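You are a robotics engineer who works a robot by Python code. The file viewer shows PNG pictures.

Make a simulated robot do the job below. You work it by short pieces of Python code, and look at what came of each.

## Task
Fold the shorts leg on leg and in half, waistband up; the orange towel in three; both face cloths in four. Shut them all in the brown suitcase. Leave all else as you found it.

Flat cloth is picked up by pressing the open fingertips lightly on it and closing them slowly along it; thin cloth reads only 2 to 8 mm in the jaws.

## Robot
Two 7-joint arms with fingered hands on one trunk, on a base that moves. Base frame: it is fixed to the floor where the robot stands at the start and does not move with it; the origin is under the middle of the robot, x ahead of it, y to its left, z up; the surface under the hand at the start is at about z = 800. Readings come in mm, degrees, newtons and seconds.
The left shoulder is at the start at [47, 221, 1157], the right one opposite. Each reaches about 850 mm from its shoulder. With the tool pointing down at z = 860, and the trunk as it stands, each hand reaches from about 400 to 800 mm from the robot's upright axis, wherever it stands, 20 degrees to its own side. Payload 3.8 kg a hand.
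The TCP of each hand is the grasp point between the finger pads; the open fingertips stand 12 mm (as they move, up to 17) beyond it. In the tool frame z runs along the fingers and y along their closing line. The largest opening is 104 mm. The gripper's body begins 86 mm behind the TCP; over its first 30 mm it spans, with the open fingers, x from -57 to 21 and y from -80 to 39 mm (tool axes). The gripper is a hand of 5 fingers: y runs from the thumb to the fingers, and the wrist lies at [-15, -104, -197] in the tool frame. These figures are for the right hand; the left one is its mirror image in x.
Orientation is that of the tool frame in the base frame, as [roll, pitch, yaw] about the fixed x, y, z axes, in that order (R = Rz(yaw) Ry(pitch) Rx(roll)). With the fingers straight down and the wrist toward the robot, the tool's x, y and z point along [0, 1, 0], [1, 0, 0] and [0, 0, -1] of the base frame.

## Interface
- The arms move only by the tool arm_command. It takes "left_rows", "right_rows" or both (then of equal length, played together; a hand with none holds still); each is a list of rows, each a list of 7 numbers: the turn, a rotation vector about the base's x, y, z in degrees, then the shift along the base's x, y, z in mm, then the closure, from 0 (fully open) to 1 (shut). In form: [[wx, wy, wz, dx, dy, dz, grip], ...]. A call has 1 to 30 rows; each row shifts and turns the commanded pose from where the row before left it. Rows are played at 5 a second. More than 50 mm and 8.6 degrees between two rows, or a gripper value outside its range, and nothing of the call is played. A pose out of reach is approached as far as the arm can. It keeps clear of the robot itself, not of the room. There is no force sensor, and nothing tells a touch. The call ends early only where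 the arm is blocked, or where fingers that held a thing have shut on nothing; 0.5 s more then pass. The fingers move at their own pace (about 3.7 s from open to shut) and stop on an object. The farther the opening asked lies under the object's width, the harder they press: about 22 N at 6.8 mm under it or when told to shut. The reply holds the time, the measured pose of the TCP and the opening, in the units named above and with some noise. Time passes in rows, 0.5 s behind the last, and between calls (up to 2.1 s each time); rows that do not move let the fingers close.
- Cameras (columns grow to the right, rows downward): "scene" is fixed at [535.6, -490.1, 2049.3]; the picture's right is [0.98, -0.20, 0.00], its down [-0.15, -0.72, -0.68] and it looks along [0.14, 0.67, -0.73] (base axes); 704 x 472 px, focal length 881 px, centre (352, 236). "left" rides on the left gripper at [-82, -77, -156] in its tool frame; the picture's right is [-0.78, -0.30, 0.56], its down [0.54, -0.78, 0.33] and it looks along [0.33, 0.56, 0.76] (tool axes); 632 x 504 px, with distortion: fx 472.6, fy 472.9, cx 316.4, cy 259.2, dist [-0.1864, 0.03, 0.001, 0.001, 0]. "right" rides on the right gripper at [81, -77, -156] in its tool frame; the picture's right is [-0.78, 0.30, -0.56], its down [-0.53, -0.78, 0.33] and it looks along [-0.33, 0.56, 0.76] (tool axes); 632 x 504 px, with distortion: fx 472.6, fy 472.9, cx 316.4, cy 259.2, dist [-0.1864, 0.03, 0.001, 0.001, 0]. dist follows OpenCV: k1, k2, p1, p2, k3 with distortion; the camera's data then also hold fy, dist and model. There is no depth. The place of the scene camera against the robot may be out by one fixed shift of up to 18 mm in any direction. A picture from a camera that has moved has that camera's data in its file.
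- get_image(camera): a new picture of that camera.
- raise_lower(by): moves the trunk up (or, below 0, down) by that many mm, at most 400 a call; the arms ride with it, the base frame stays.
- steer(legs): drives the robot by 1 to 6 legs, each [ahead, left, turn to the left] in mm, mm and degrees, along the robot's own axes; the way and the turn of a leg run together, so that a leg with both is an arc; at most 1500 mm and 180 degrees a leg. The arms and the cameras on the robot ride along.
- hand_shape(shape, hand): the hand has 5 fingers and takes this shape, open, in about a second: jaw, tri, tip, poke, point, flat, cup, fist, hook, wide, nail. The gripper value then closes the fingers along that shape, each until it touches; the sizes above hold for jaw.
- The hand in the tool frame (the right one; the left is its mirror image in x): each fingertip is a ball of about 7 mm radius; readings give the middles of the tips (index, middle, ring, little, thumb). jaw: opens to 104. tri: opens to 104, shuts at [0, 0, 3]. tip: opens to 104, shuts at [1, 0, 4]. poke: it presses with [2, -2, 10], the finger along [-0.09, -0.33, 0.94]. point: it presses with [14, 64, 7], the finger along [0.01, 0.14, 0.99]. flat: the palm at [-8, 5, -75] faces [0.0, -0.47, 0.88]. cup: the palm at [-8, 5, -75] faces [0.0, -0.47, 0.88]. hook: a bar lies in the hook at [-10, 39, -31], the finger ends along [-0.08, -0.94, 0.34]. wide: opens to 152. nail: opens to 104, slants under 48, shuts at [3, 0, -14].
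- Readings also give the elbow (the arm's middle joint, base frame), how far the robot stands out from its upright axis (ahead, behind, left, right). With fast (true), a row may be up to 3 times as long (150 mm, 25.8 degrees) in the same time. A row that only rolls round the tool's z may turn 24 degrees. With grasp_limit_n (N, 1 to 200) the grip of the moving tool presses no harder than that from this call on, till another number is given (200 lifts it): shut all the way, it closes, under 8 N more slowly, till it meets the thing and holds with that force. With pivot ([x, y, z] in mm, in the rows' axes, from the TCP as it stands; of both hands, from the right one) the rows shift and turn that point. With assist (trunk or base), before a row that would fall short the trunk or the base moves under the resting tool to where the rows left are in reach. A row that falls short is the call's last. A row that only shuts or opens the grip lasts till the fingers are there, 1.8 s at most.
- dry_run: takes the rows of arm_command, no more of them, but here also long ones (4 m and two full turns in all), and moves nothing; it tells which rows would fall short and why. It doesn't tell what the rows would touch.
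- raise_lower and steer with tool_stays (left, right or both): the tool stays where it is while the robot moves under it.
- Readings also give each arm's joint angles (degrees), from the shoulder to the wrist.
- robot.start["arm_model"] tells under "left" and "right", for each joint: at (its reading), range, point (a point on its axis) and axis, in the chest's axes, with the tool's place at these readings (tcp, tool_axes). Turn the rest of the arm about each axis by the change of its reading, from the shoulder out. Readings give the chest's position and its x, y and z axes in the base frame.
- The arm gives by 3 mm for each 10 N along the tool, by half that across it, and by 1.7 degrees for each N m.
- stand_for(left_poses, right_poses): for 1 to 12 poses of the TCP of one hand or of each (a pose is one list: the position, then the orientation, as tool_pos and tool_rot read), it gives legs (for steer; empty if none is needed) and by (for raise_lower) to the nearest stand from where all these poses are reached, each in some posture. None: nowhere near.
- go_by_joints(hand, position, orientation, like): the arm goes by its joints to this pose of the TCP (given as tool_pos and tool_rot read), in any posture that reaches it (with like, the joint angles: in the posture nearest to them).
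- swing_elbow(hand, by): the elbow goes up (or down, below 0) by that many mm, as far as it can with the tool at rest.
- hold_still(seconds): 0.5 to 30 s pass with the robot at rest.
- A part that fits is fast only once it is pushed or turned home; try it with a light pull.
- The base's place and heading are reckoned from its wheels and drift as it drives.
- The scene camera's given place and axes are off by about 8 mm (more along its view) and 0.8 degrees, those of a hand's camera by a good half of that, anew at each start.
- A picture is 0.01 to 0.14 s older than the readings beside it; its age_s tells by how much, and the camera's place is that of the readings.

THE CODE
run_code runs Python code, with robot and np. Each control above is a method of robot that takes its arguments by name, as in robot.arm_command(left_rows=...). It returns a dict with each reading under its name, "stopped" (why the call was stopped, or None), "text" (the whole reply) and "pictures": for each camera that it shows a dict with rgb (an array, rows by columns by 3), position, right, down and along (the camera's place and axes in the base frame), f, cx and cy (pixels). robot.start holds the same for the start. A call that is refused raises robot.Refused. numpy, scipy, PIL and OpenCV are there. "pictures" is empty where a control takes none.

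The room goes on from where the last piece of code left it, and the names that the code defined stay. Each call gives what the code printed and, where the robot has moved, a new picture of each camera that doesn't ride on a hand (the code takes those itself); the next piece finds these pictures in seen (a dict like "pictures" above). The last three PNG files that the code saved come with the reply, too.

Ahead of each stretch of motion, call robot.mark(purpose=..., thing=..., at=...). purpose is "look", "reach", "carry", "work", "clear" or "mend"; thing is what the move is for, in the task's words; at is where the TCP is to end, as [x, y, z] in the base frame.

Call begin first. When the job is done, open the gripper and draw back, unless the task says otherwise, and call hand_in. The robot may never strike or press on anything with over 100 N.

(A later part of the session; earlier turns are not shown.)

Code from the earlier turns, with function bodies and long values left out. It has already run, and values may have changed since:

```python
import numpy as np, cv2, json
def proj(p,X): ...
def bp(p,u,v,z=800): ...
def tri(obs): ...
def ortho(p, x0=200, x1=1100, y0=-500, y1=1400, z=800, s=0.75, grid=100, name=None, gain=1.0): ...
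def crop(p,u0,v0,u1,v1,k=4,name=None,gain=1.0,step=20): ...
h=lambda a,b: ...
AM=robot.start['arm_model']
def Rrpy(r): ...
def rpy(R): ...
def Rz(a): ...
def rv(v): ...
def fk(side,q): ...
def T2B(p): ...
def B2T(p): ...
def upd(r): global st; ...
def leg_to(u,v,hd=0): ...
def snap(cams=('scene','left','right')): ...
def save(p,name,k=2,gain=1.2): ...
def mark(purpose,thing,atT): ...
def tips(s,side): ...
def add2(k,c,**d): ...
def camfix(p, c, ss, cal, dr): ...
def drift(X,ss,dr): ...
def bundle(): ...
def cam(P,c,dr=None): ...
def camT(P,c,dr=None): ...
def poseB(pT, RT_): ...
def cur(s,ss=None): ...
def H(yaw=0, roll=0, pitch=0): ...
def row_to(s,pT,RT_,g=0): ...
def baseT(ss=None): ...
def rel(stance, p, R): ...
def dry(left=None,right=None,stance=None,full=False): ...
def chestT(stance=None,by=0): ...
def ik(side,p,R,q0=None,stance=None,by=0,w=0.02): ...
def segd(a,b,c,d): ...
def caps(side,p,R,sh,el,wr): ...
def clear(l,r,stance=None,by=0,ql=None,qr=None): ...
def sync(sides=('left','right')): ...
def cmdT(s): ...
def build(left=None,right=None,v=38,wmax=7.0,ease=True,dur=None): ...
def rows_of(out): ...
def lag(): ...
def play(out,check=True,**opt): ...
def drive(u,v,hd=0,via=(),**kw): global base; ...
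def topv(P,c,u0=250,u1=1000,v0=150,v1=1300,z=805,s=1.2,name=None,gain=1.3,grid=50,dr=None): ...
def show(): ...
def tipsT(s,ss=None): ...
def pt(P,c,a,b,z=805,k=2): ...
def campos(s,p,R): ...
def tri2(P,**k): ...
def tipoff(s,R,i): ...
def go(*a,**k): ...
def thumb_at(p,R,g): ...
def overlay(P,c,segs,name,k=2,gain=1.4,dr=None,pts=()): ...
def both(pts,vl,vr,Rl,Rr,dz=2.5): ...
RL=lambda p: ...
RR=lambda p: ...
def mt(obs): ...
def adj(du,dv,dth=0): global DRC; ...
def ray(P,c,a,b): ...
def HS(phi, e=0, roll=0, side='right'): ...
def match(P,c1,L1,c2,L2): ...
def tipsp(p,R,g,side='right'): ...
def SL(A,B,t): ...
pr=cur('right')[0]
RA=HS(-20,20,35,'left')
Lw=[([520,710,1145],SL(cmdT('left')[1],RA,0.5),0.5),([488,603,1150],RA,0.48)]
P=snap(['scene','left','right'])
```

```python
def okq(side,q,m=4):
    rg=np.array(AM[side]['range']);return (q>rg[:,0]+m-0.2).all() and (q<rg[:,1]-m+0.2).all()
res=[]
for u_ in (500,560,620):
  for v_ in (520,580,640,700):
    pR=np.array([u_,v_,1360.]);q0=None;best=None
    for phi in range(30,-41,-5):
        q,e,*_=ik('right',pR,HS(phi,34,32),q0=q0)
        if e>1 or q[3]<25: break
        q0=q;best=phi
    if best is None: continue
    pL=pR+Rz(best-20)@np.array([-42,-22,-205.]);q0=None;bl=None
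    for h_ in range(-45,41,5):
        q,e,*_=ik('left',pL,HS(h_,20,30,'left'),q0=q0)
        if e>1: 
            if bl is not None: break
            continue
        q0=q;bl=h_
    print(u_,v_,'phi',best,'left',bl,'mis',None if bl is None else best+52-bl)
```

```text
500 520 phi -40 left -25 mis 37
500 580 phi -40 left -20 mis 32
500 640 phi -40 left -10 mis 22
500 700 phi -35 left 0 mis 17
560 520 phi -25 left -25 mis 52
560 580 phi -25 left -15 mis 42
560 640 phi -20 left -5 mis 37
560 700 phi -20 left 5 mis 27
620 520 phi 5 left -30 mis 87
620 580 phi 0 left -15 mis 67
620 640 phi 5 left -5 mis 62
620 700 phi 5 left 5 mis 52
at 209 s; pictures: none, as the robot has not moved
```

```python
for pR,phi,pL,hl in [([560,610,1362],-15,[445,630,1165],-22),([555,620,1362],-22,[440,650,1165],-22),([550,630,1362],-25,[435,665,1165],-20)]:
    Rr=HS(phi,34,32);Rl=HS(hl,20,30,'left')
    A2=np.array(pR)+Rz(phi-20)@np.array([-55,-43,-218.])
    print(A2.round(),dry(right=[(pR,Rr,1),(pR,Rr,1)],left=[(pL,Rl,0.45),(A2+[22,8,15],HS(hl+8,20,30,'left'),0.45)]))
    clear((pL,Rl),(pR,Rr));clear((A2+[22,8,15],HS(hl+8,20,30,'left')),(pR,Rr))
```

```text
[ 490.  606. 1144.] every row is in reach
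None gap 29 (6, 1) L err 0.0 [  54.  -13.  -63.   92.  -60. -113.  111.] el [ 291.  918. 1026.] | R err 0.0 [ 122.   -2.  -72.   46. -129.  112.  -20.] el [ 192.  623. 1339.]
None gap 67 (3, 1) L err 0.0 [  65.  -15.  -62.   72.  -51. -113.  122.] el [ 309.  899. 1070.] | R err 0.0 [ 122.   -2.  -72.   46. -129.  112.  -20.] el [ 192.  623. 1339.]
[ 485.  625. 1144.] every row is in reach
None gap 37 (6, 1) L err 0.0 [  51.  -11.  -63.   98.  -63. -113.  108.] el [ 289.  930. 1013.] | R err 0.0 [ 126.   -8.  -79.   37. -124.  113.  -15.] el [ 193.  655. 1349.]
None gap 76 (3, 1) L err 0.0 [  61.  -13.  -61.   79.  -56. -113.  118.] el [ 308.  911. 1052.] | R err 0.0 [ 126.   -8.  -79.   37. -124.  113.  -15.] el [ 193.  655. 1349.]
[ 481.  638. 1144.] every row is in reach
None gap 45 (6, 1) L err 0.0 [  48.  -12.  -62.  100.  -68. -113.  106.] el [ 278.  933. 1002.] | R err 0.0 [ 129.  -11.  -86.   34. -117.  113.  -12.] el [ 191.  672. 1357.]
None gap 85 (3, 1) L err 0.0 [  57.  -14.  -58.   81.  -62. -113.  115.] el [ 299.  912. 1040.] | R err 0.0 [ 129.  -11.  -86.   34. -117.  113.  -12.] el [ 191.  672. 1357.]
at 209 s; pictures: scene
```

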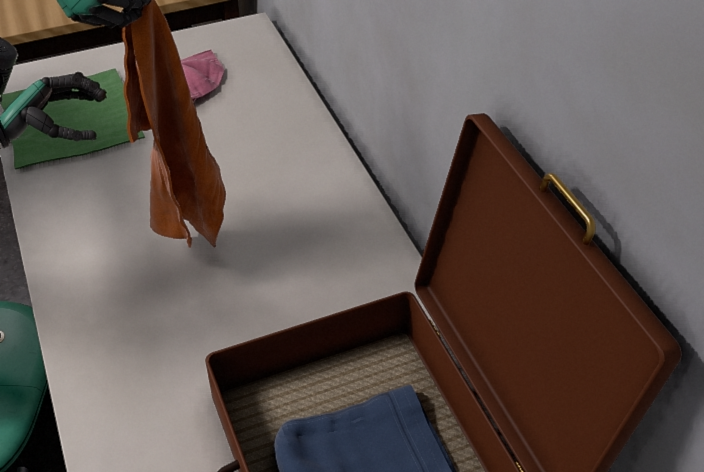

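```python
RA=HS(-22,20,30,'left')
go(right=[([555,620,1362],HS(-22,34,32),1)],left=[([440,650,1165],RA,0.45)],dur=[12])
upd(robot.hold_still(seconds=1.5))
```

```text
ok lag {'left': [-0.7, 0.8, 0.7], 'right': [-0.2, 1.2, 2.1]} w 56.6 1.1 t 212.4
at 214 s; pictures: scene
```

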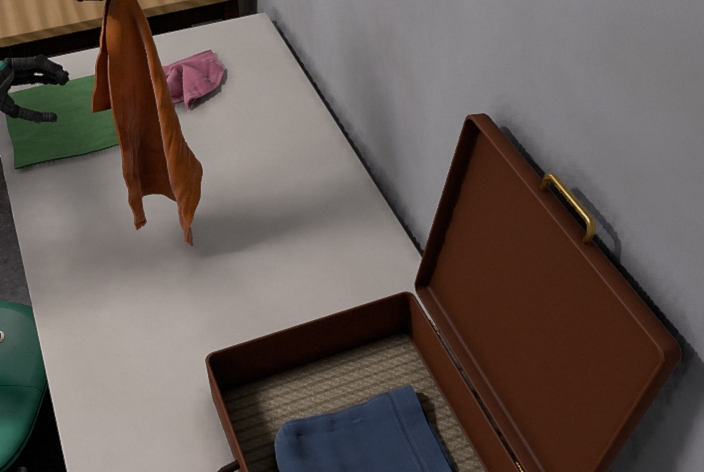

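```python
P=snap(['scene','left','right'])
crop(P['scene'],20,0,200,180,6,'c.png',1.8);save(P['left'],'l.png',gain=1.3);save(P['right'],'r.png');show()
```

```text
left T [ 439.5  650.2 1165.8] rpyT [125.3  54.2  98. ] w 56.6 elbowT [ 299.  931. 1020.] q [54, -10, -65, 98, -61, -115, 109]
right T [ 555.   620.4 1364.2] rpyT [-141.8  -44.7  -70. ] w 1.1 elbowT [ 187.  658. 1360.] q [130, -8, -87, 37, -115, 111, -14]
base [  3.6 909.1 -25. ] chest z 1201.1 travel [-273.0, 184.0] t 213.9
at 215 s; pictures: c.png, l.png, r.png
```

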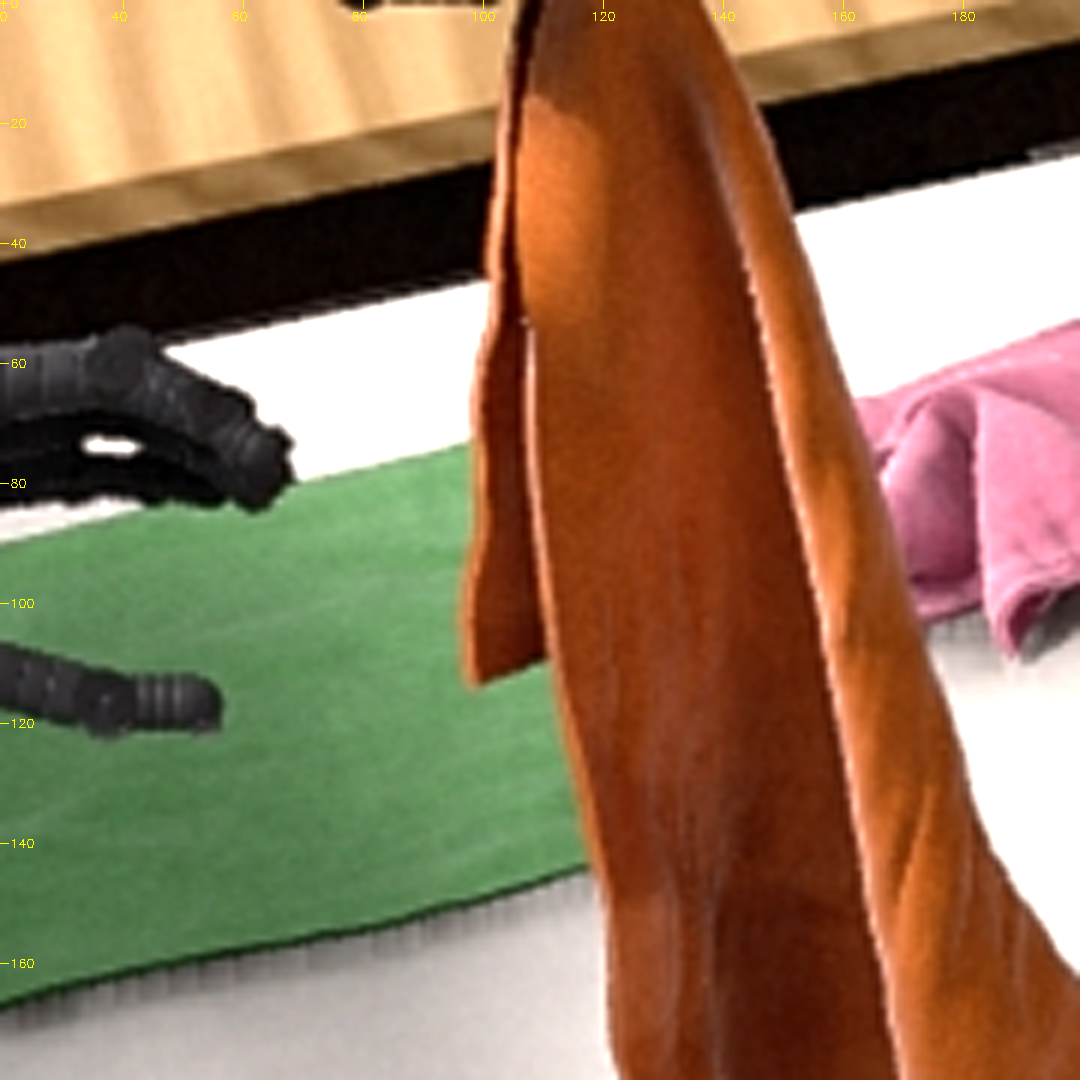

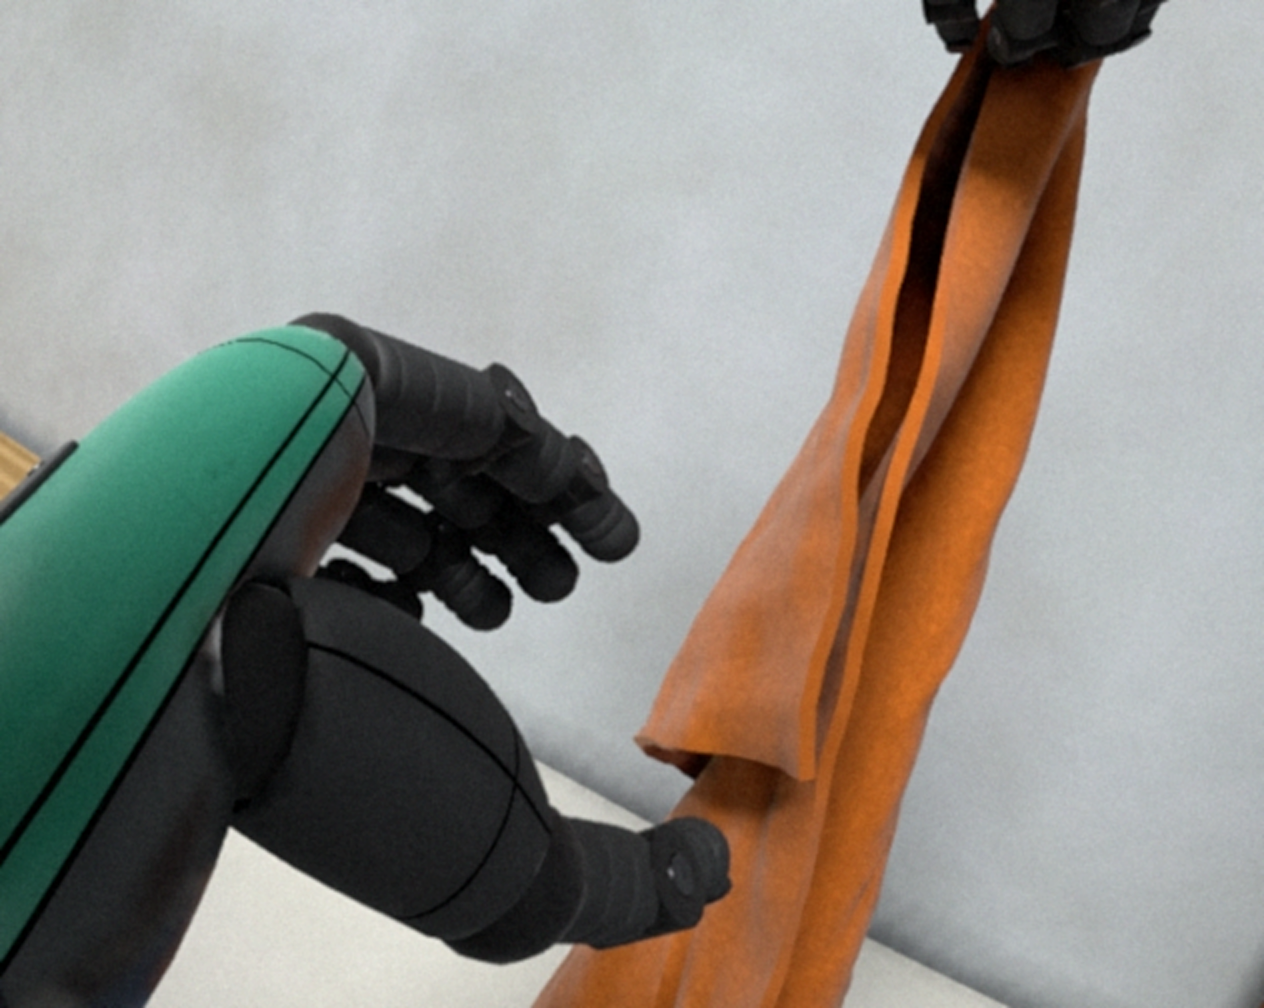

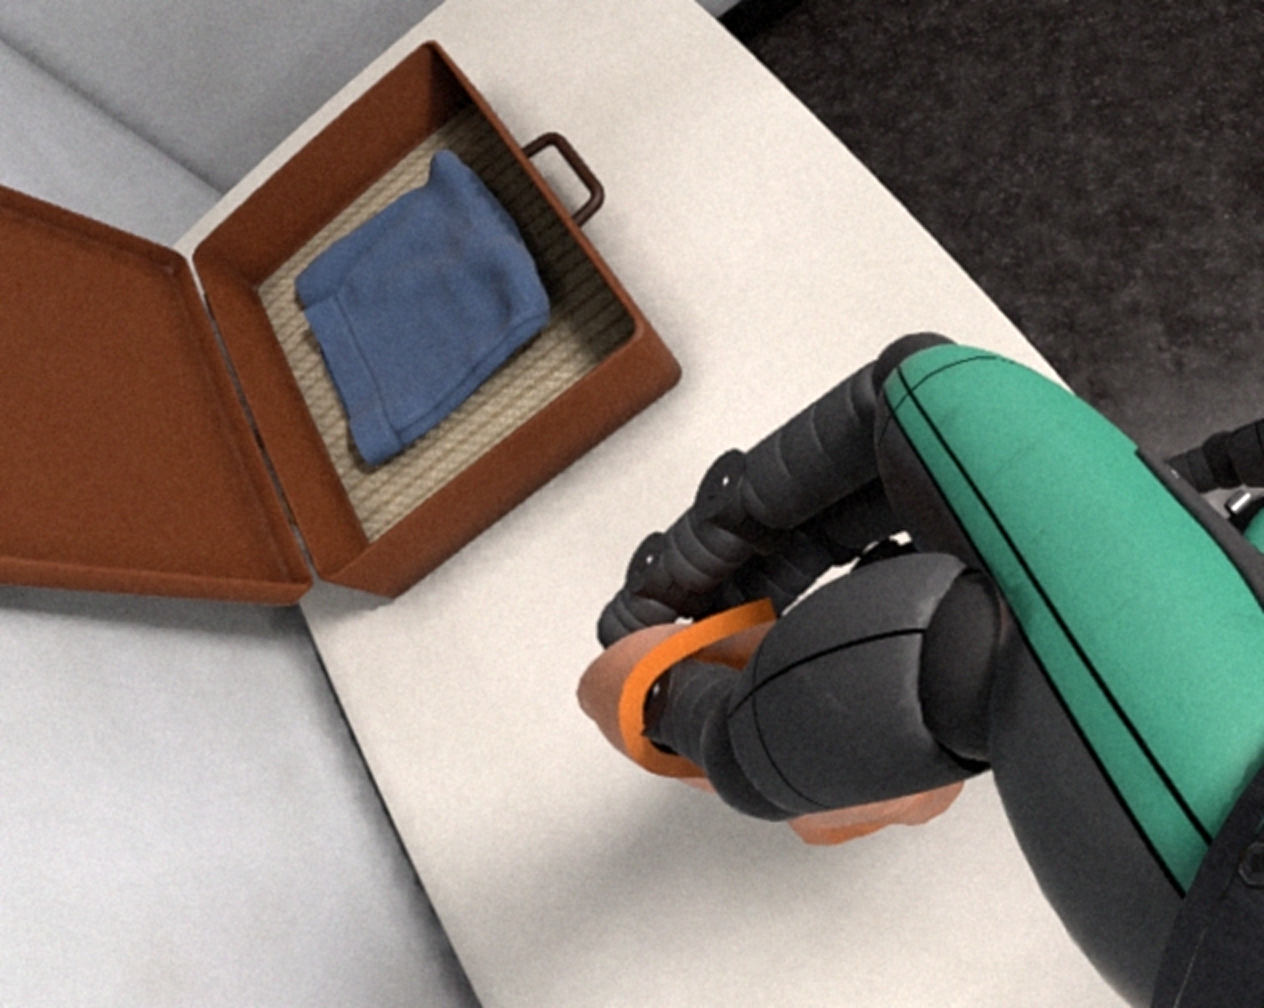

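```python
EA=match(P,'left',[(404,389),(404,350),(414,310),(425,260),(447,150)],'scene',[(98.5,114.5),(97,103),(99,80),(99,66),(102,40),(104,15)])
EB=match(P,'left',[(400,389),(390,382),(375,378)],'scene',[(98.5,114),(105,111.5),(111,109),(125,104)])
EC=match(P,'left',[(403,450),(410,400),(425,330),(447,230)],'scene',[(121,170),(118,140),(111,108),(108,70),(106,40)])
P2=snap(['scene','left']);crop(P2['left'],300,230,500,450,5,'l.png',1.3);crop(P['left'],300,230,500,450,5,'l0.png',1.3)
```

```text
(404, 389) [ 98.2 112.1] [ 491.1  616.4 1143.9] 0.3
(404, 350) [ 97.2 100.1] [ 494.6  624.3 1161.3] 0.0
(414, 310) [98.2 88.6] [ 500.6  627.8 1180.2] 0.3
(425, 260) [99.  73.6] [ 507.5  632.7 1204.2] 0.1
(447, 150) [102.2  37.9] [ 525.5  644.5 1258.8] 0.1
(400, 389) [102.8 112.3] [ 498.3  618.8 1139.4] 0.1
(390, 382) [108.  110.2] [ 507.6  625.9 1135.9] 0.1
(375, 378) [112.2 108.6] [ 515.4  635.3 1130.2] 0.1
(403, 450) [116.8 134.7] [ 510.9  604.6 1099.7] 0.4
(410, 400) [113.  117.3] [ 511.8  612.7 1129.5] 0.1
(425, 330) [110.   95.3] [ 515.6  620.3 1168. ] 0.4
(447, 230) [107.6  63.8] [ 523.6  629.9 1220.3] 0.5
at 216 s; pictures: l.png, l0.png
```

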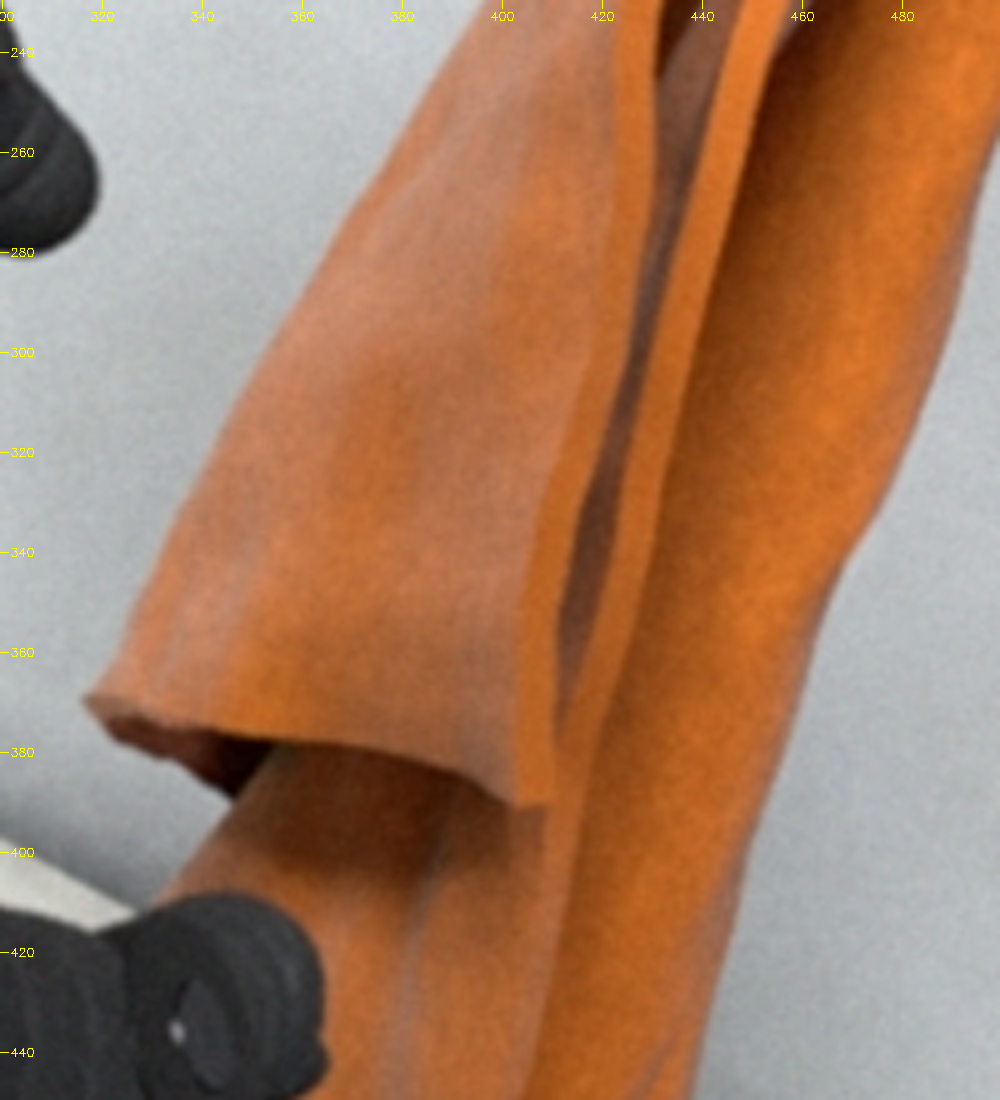

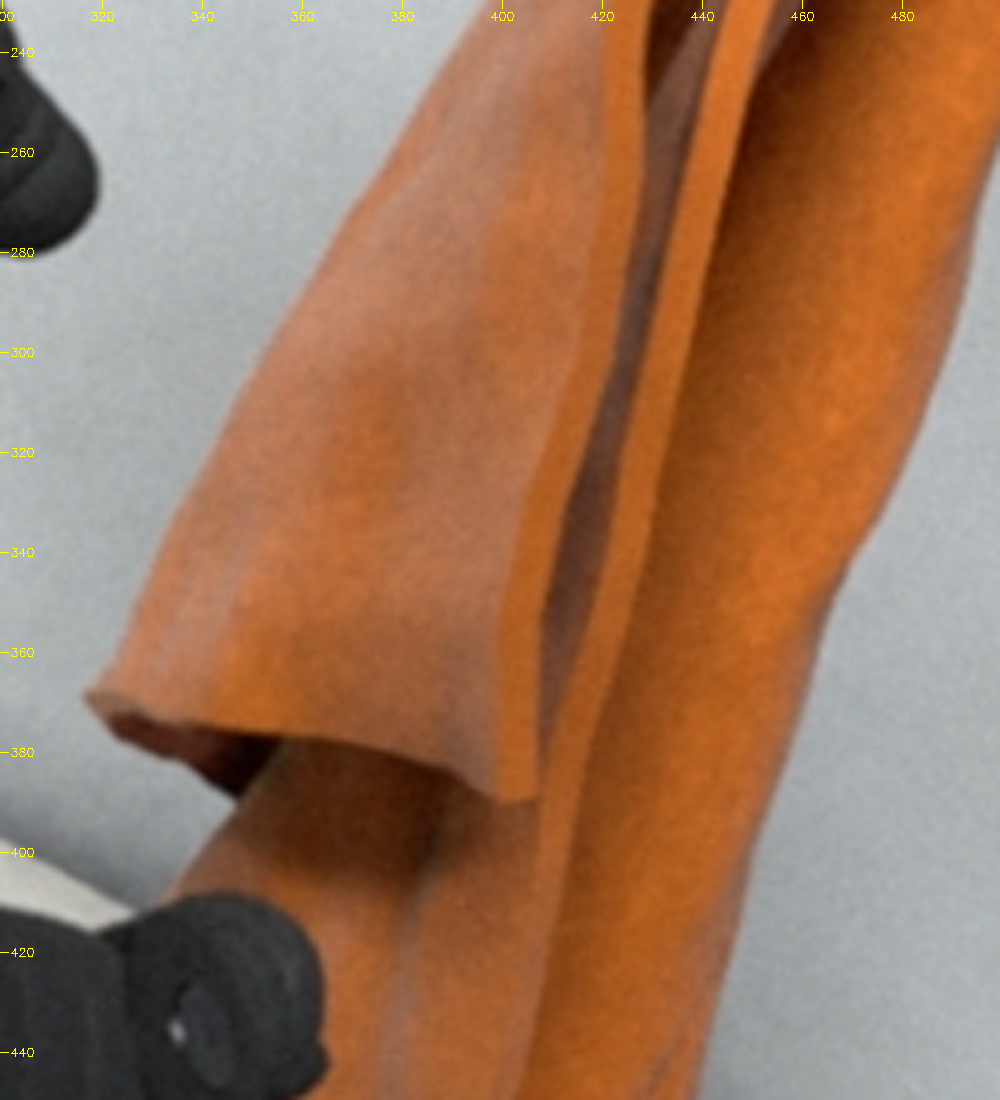

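```python
n_=np.array([-0.62,0.78,-0.056]);out=[]
for h_ in (-25,-20,-15,-10,-5):
  for e in (-25,-15,-5,5,15):
    for ro in (10,20,30,45):
        R=HS(h_,e,ro,'left');q,er,*_=ik('left',thumb_at([503,612,1158],R,0.5)[0],R)
        if er<1: out.append((round(R[:,1]@n_,2),h_,e,ro,q.round().astype(int).tolist()))
for o in sorted(out,reverse=True)[:14]: print(o)
```

```text
(np.float64(0.76), -5, -25, 20, [57, -21, -61, 49, -91, -113, 161])
(np.float64(0.75), -5, -25, 30, [58, -18, -65, 50, -91, -113, 152])
(np.float64(0.72), -5, -15, 20, [57, -19, -61, 57, -84, -113, 152])
(np.float64(0.71), -10, -25, 20, [59, -15, -68, 56, -83, -113, 161])
(np.float64(0.7), -10, -25, 30, [60, -12, -72, 57, -84, -113, 152])
(np.float64(0.7), -10, -25, 10, [57, -17, -63, 57, -82, -112, 170])
(np.float64(0.69), -5, -15, 30, [59, -16, -66, 58, -84, -113, 143])
(np.float64(0.68), -5, -5, 20, [57, -20, -58, 62, -80, -113, 143])
(np.float64(0.68), -5, -25, 45, [62, -13, -75, 54, -88, -113, 137])
(np.float64(0.67), -10, -15, 20, [59, -14, -67, 64, -77, -113, 152])
(np.float64(0.67), -10, -15, 10, [57, -16, -63, 63, -75, -113, 161])
(np.float64(0.66), -15, -25, 30, [62, -8, -76, 63, -79, -112, 154])
(np.float64(0.66), -15, -25, 20, [60, -10, -73, 63, -77, -112, 163])
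(np.float64(0.65), -10, -5, 10, [56, -17, -59, 68, -72, -113, 152])
at 216 s; pictures: none, as the robot has not moved
```

```python
RA=HS(-10,-10,20,'left')
go(left=[thumb_at([480,607,1157],RA,0.55)],v=20,wmax=6)
P=snap(['scene','left'])
crop(P['scene'],50,50,150,150,10,'c.png',1.8);save(P['left'],'l.png',gain=1.3);show();print(tipsT('left'))
```

```text
ok lag {'left': [-1.0, -0.4, 1.0], 'right': [-0.2, 0.1, 2.1]} w 46.7 1.1 t 218.2
left T [ 479.5  635.5 1167.8] rpyT [62.1 67.5 53.9] w 46.7 elbowT [ 291.  903. 1042.] q [58, -16, -67, 66, -76, -115, 146]
right T [ 554.8  620.1 1364.1] rpyT [-141.8  -44.7  -70. ] w 1.1 elbowT [ 187.  658. 1360.] q [130, -8, -87, 37, -115, 111, -14]
base [  3.6 909.1 -25. ] chest z 1200.9 travel [-273.0, 184.0] t 218.2
[[ 484.56688314  661.21014348 1183.82102183]
 [ 489.3472262   667.22090818 1168.70682229]
 [ 489.95582996  672.40307679 1153.59706617]
 [ 481.05071683  681.59967325 1137.9454984 ]
 [ 479.35231613  606.55188276 1158.29235509]]
at 218 s; pictures: scene, c.png, l.png
```

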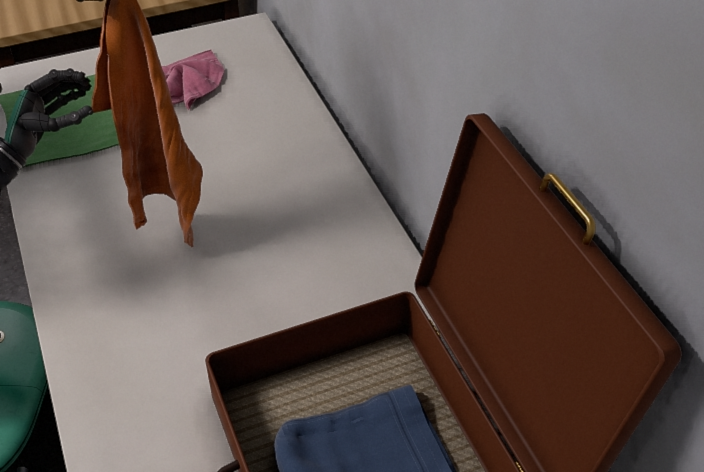

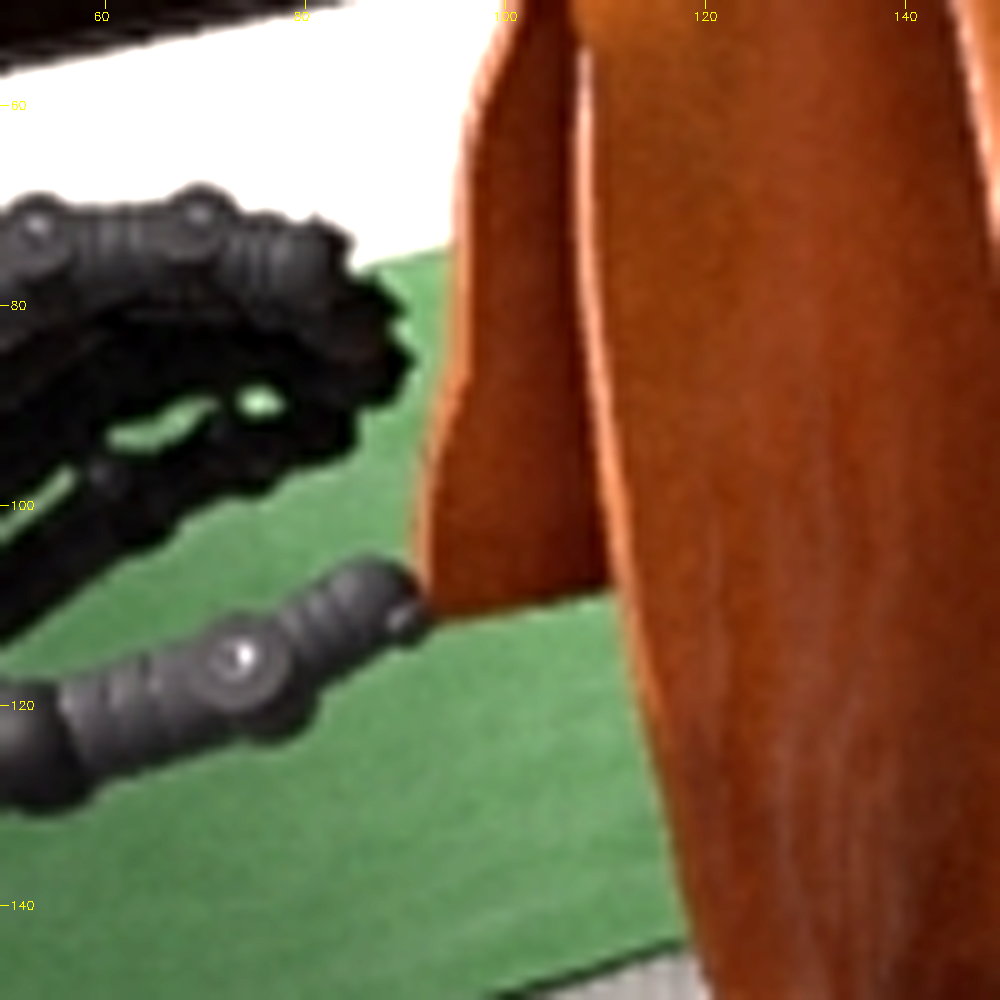

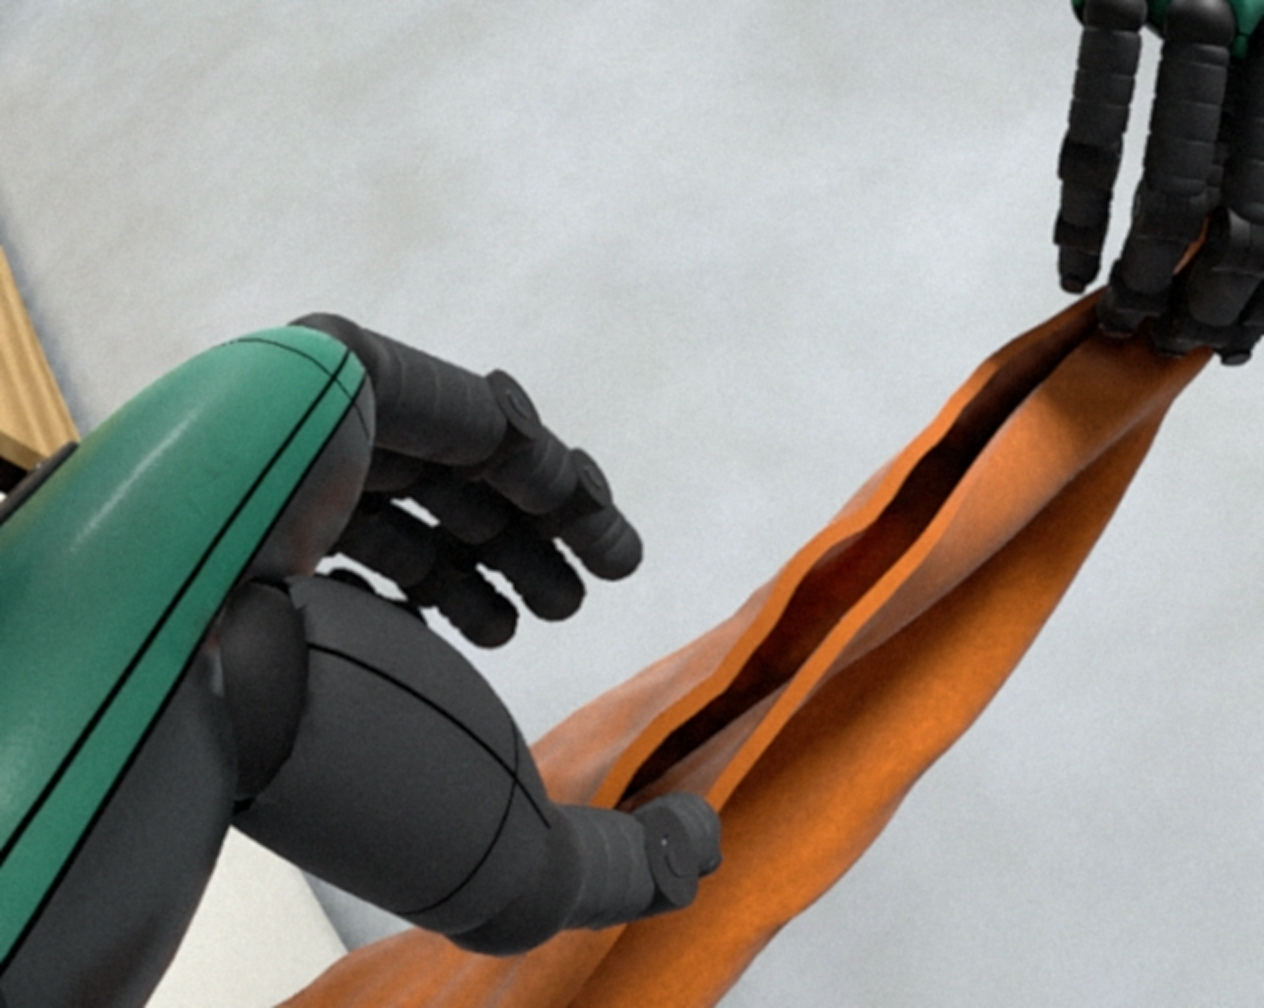

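```python
go(left=[thumb_at([496,616,1157],RA,0.57),thumb_at([503,631,1157],RA,0.66),thumb_at([508,645,1157],RA,0.8),thumb_at([508,646,1157],RA,1.0),thumb_at([508,646,1157],RA,1.0)],dur=[2,2,3,4,2])
P=snap(['scene','left'])
crop(P['scene'],50,50,150,150,10,'c.png',1.8);save(P['left'],'l.png',gain=1.3);show()
```

```text
ok lag {'left': [-0.2, 0.2, 1.8], 'right': [0.0, 0.4, 2.1]} w 2.3 1.1 t 223.2
left T [ 505.8  653.3 1160.7] rpyT [62.5 67.5 54.6] w 2.3 elbowT [ 307.  920. 1040.] q [59, -11, -68, 69, -73, -115, 148]
right T [ 555.   620.4 1364.1] rpyT [-141.8  -44.7  -70. ] w 1.1 elbowT [ 187.  658. 1360.] q [130, -8, -87, 37, -115, 111, -14]
base [  3.6 909.1 -25. ] chest z 1201.0 travel [-273.0, 184.0] t 223.2
at 223 s; pictures: scene, c.png, l.png
```

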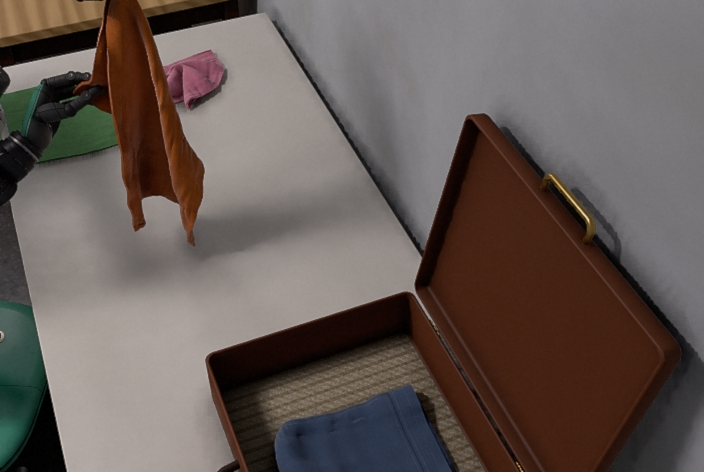

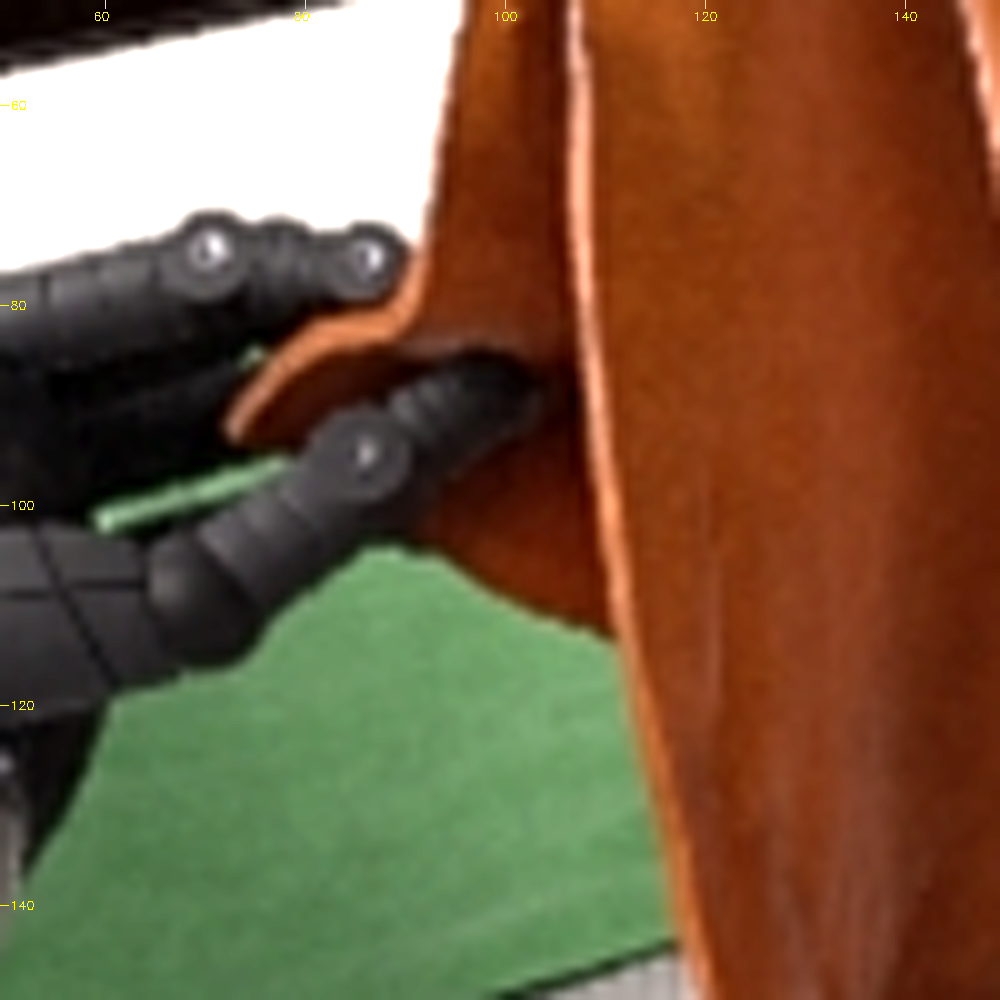

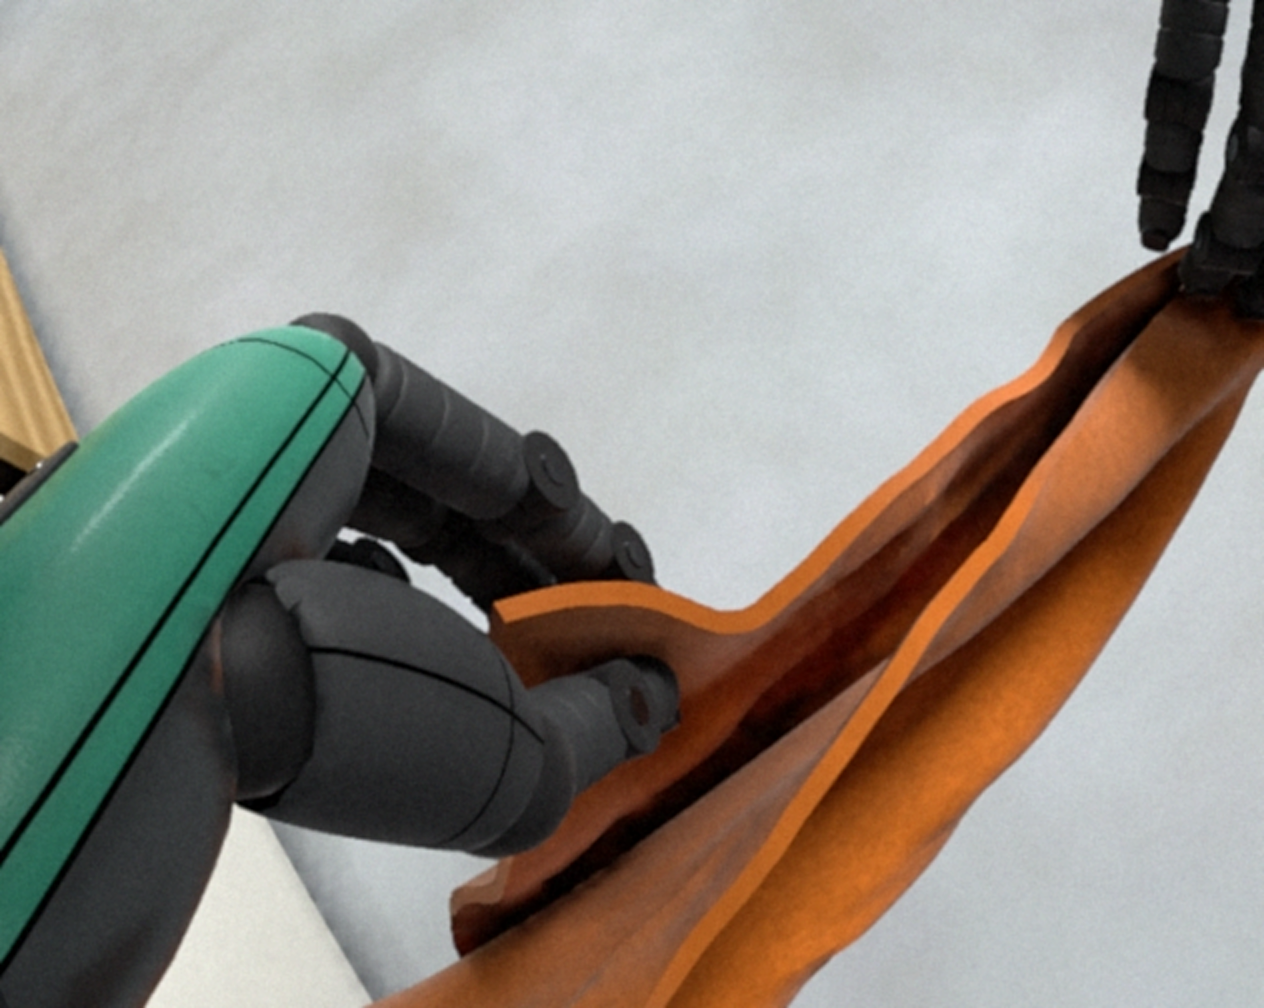

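```python
def HA(yaw,pitch,al): return H(yaw,0,pitch)@rv([0,al,0])
print(HA(0,0,30)[:,2])
c0=np.array([610,626.]);lf=np.array([0.423,0.906])
RlE,RrE=HA(-25,50,-28),HA(-25,50,18)
pl0,Rl0=cmdT('left');pr0,Rr0=cmdT('right')
Lw=[([560,700,1195],SL(Rl0,RlE,0.33),1),([620,728,1262],SL(Rl0,RlE,0.67),1),([*(c0+108*lf),1325],RlE,1)]
Rw=[([558,580,1362],SL(Rr0,RrE,0.33),1),([561,545,1348],SL(Rr0,RrE,0.67),1),([*(c0-108*lf),1325],RrE,1)]
print(dry(left=Lw,right=Rw))
ql=qr=None
for a,b in zip(Lw,Rw):
    ql,qr=clear(a[:2],b[:2],ql=ql,qr=qr);print(np.linalg.norm(np.subtract(a[0],b[0])).round())
LAY=[(865,1305,55),(845,1245,55),(700,1120,52),(560,990,48),(455,885,42),(400,828,35)]
for stn in [(20,600,0),(-10,600,0)]:
  q1,q2=ql,qr
  for u_,z_,p_ in LAY:
    q1,q2=clear(([u_,712,z_],HA(0,p_,-28)),([u_,488,z_],HA(0,p_,18)),stance=stn,ql=q1,qr=q2)
```

```text
[ 0.         0.5       -0.8660254]
every row is in reach
None gap 126 (5, 5) L err 0.0 [ 60.  19. -67. 104. -55. -92. 129.] el [ 379. 1058. 1042.] | R err 0.0 [ 131.   14.  -96.   74. -125.   97.  -32.] el [ 142.  556. 1365.]
206.0
None gap 85 (6, 3) L err 0.0 [ 73.  43. -61. 113. -17. -60. 111.] el [ 408. 1166. 1124.] | R err 0.0 [ 133.   33. -106.   95. -140.   69.  -56.] el [  78.  483. 1352.]
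211.0
None gap 131 (6, 6) L err 0.0 [ 96.  47. -66.  95.  42. -36.  62.] el [ 413. 1179. 1213.] | R err 0.0 [ 137.   44. -117.   97. -146.   32.  -83.] el [  30.  453. 1341.]
216.0
(20, 600, 0) gap 139 (6, 6) L err 0.3 [ 97.   5. -32.  20.  85. -21. -32.] el [ 349.  833. 1233.] | R err 0.1 [ 116.   11. -124.   32. -143.    1.  -82.] el [ 334.  348. 1288.]
(20, 600, 0) gap 139 (6, 6) L err 0.0 [ 80.  13. -31.  47.  62. -20.  -8.] el [ 343.  873. 1146.] | R err 0.1 [  98.   24.  -83.   52. -162.   15. -102.] el [ 335.  287. 1217.]
(20, 600, 0) gap 139 (6, 6) L err 0.0 [ 37.  14. -12.  99.  32. -34.   9.] el [231. 887. 970.] | R err 5.7 [  36.    9.  -10.  101. -162.   39. -170.] el [230. 342. 964.]
(20, 600, 0) gap 139 (6, 6) L err 0.0 [  1.  16.  -8. 122.  28. -26.   8.] el [ 67. 900. 914.] | R err 12.4 [   1.   13.   -9.  124. -162.   30. -170.] el [ 65. 317. 911.]
(20, 600, 0) gap 139 (6, 6) L err 0.0 [-23.  20.  -9. 127.  28. -12.   6.] el [-48. 919. 941.] | R err 17.1 [ -24.   18.   -8.  129. -162.   16. -170.] el [-52. 296. 939.]
(20, 600, 0) gap 139 (6, 6) L err 0.0 [-33.  21. -10. 126.  28.  -9.   5.] el [-88. 924. 964.] | R err 18.0 [ -33.   19.   -9.  128. -162.   13. -170.] el [-94. 292. 962.]
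(-10, 600, 0) gap 139 (6, 6) L err 23.9 [100.   1. -23.  11.  86. -17. -44.] el [ 317.  815. 1248.] | R err 16.9 [ 110.    0. -137.   11. -151.   -6.  -59.] el [ 315.  398. 1253.]
(-10, 600, 0) gap 139 (6, 6) L err 0.1 [ 94.   2. -18.  14.  92. -20. -55.] el [ 321.  823. 1218.] | R err 8.2 [ 103.   -1. -133.    4. -149.  -12.  -66.] el [ 319.  408. 1218.]
(-10, 600, 0) gap 139 (6, 6) L err 0.0 [ 40.  -5.   4.  90.  35. -41. -17.] el [219. 798. 976.] | R err 123.8 [  92.    8. -128.    4. -141.  -50.  -80.] el [ 318.  361. 1165.]
(-10, 600, 0) gap 139 (6, 6) L err 0.0 [  5.  -4.   1. 116.  41. -37. -21.] el [ 59. 803. 906.] | R err 182.0 [  59.    8. -108.    4. -110.  -85. -129.] el [ 260.  368. 1019.]
(-10, 600, 0) gap 139 (6, 6) L err 0.0 [-19.   4.  -2. 123.  52. -24. -29.] el [-62. 840. 919.] | R err 189.6 [  38.    2. -108.    4.  -95.  -99. -150.] el [179. 396. 947.]
(-10, 600, 0) gap 139 (6, 6) L err 0.0 [-28.   6.  -3. 123.  54. -21. -30.] el [-107.  851.  939.] | R err 189.0 [  29.    2. -115.    4.  -86. -101. -152.] el [136. 399. 926.]
at 224 s; pictures: scene
```

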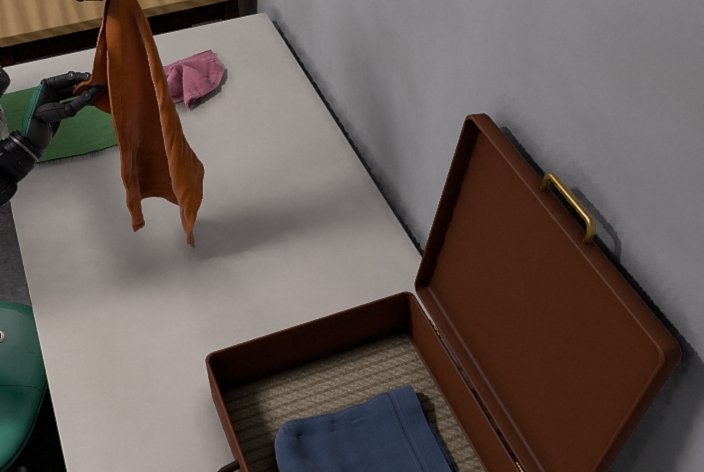

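```python
RrE=HA(-25,50,18)@rv([0,0,12])
Rw=[([558,580,1362],SL(Rr0,RrE,0.33),1),([561,545,1348],SL(Rr0,RrE,0.67),1),([*(c0-108*lf),1325],RrE,1)]
mark('work','orange towel',[656,724,1325])
go(left=Lw,right=Rw,v=25,wmax=7)
P=snap(['scene','left','right'])
crop(P['scene'],40,0,300,280,4,'c.png',1.5);save(P['left'],'l.png',gain=1.2);save(P['right'],'r.png');show()
```

```text
ok lag {'left': [-0.5, -0.4, 0.7], 'right': [-0.3, -0.3, 2.2]} w 1.1 1.1 t 227.9
left T [ 655.2  723.4 1325.7] rpyT [126.1  17.6  42.8] w 1.1 elbowT [ 412. 1182. 1217.] q [97, 48, -68, 96, 41, -35, 65]
right T [ 564.   527.9 1327.2] rpyT [130.6 -21.   70.9] w 1.1 elbowT [  43.  452. 1330.] q [132, 43, -109, 97, -144, 44, -79]
base [  3.6 909.1 -25. ] chest z 1201.3 travel [-273.0, 184.0] t 227.9
at 228 s; pictures: scene, c.png, l.png, r.png
```

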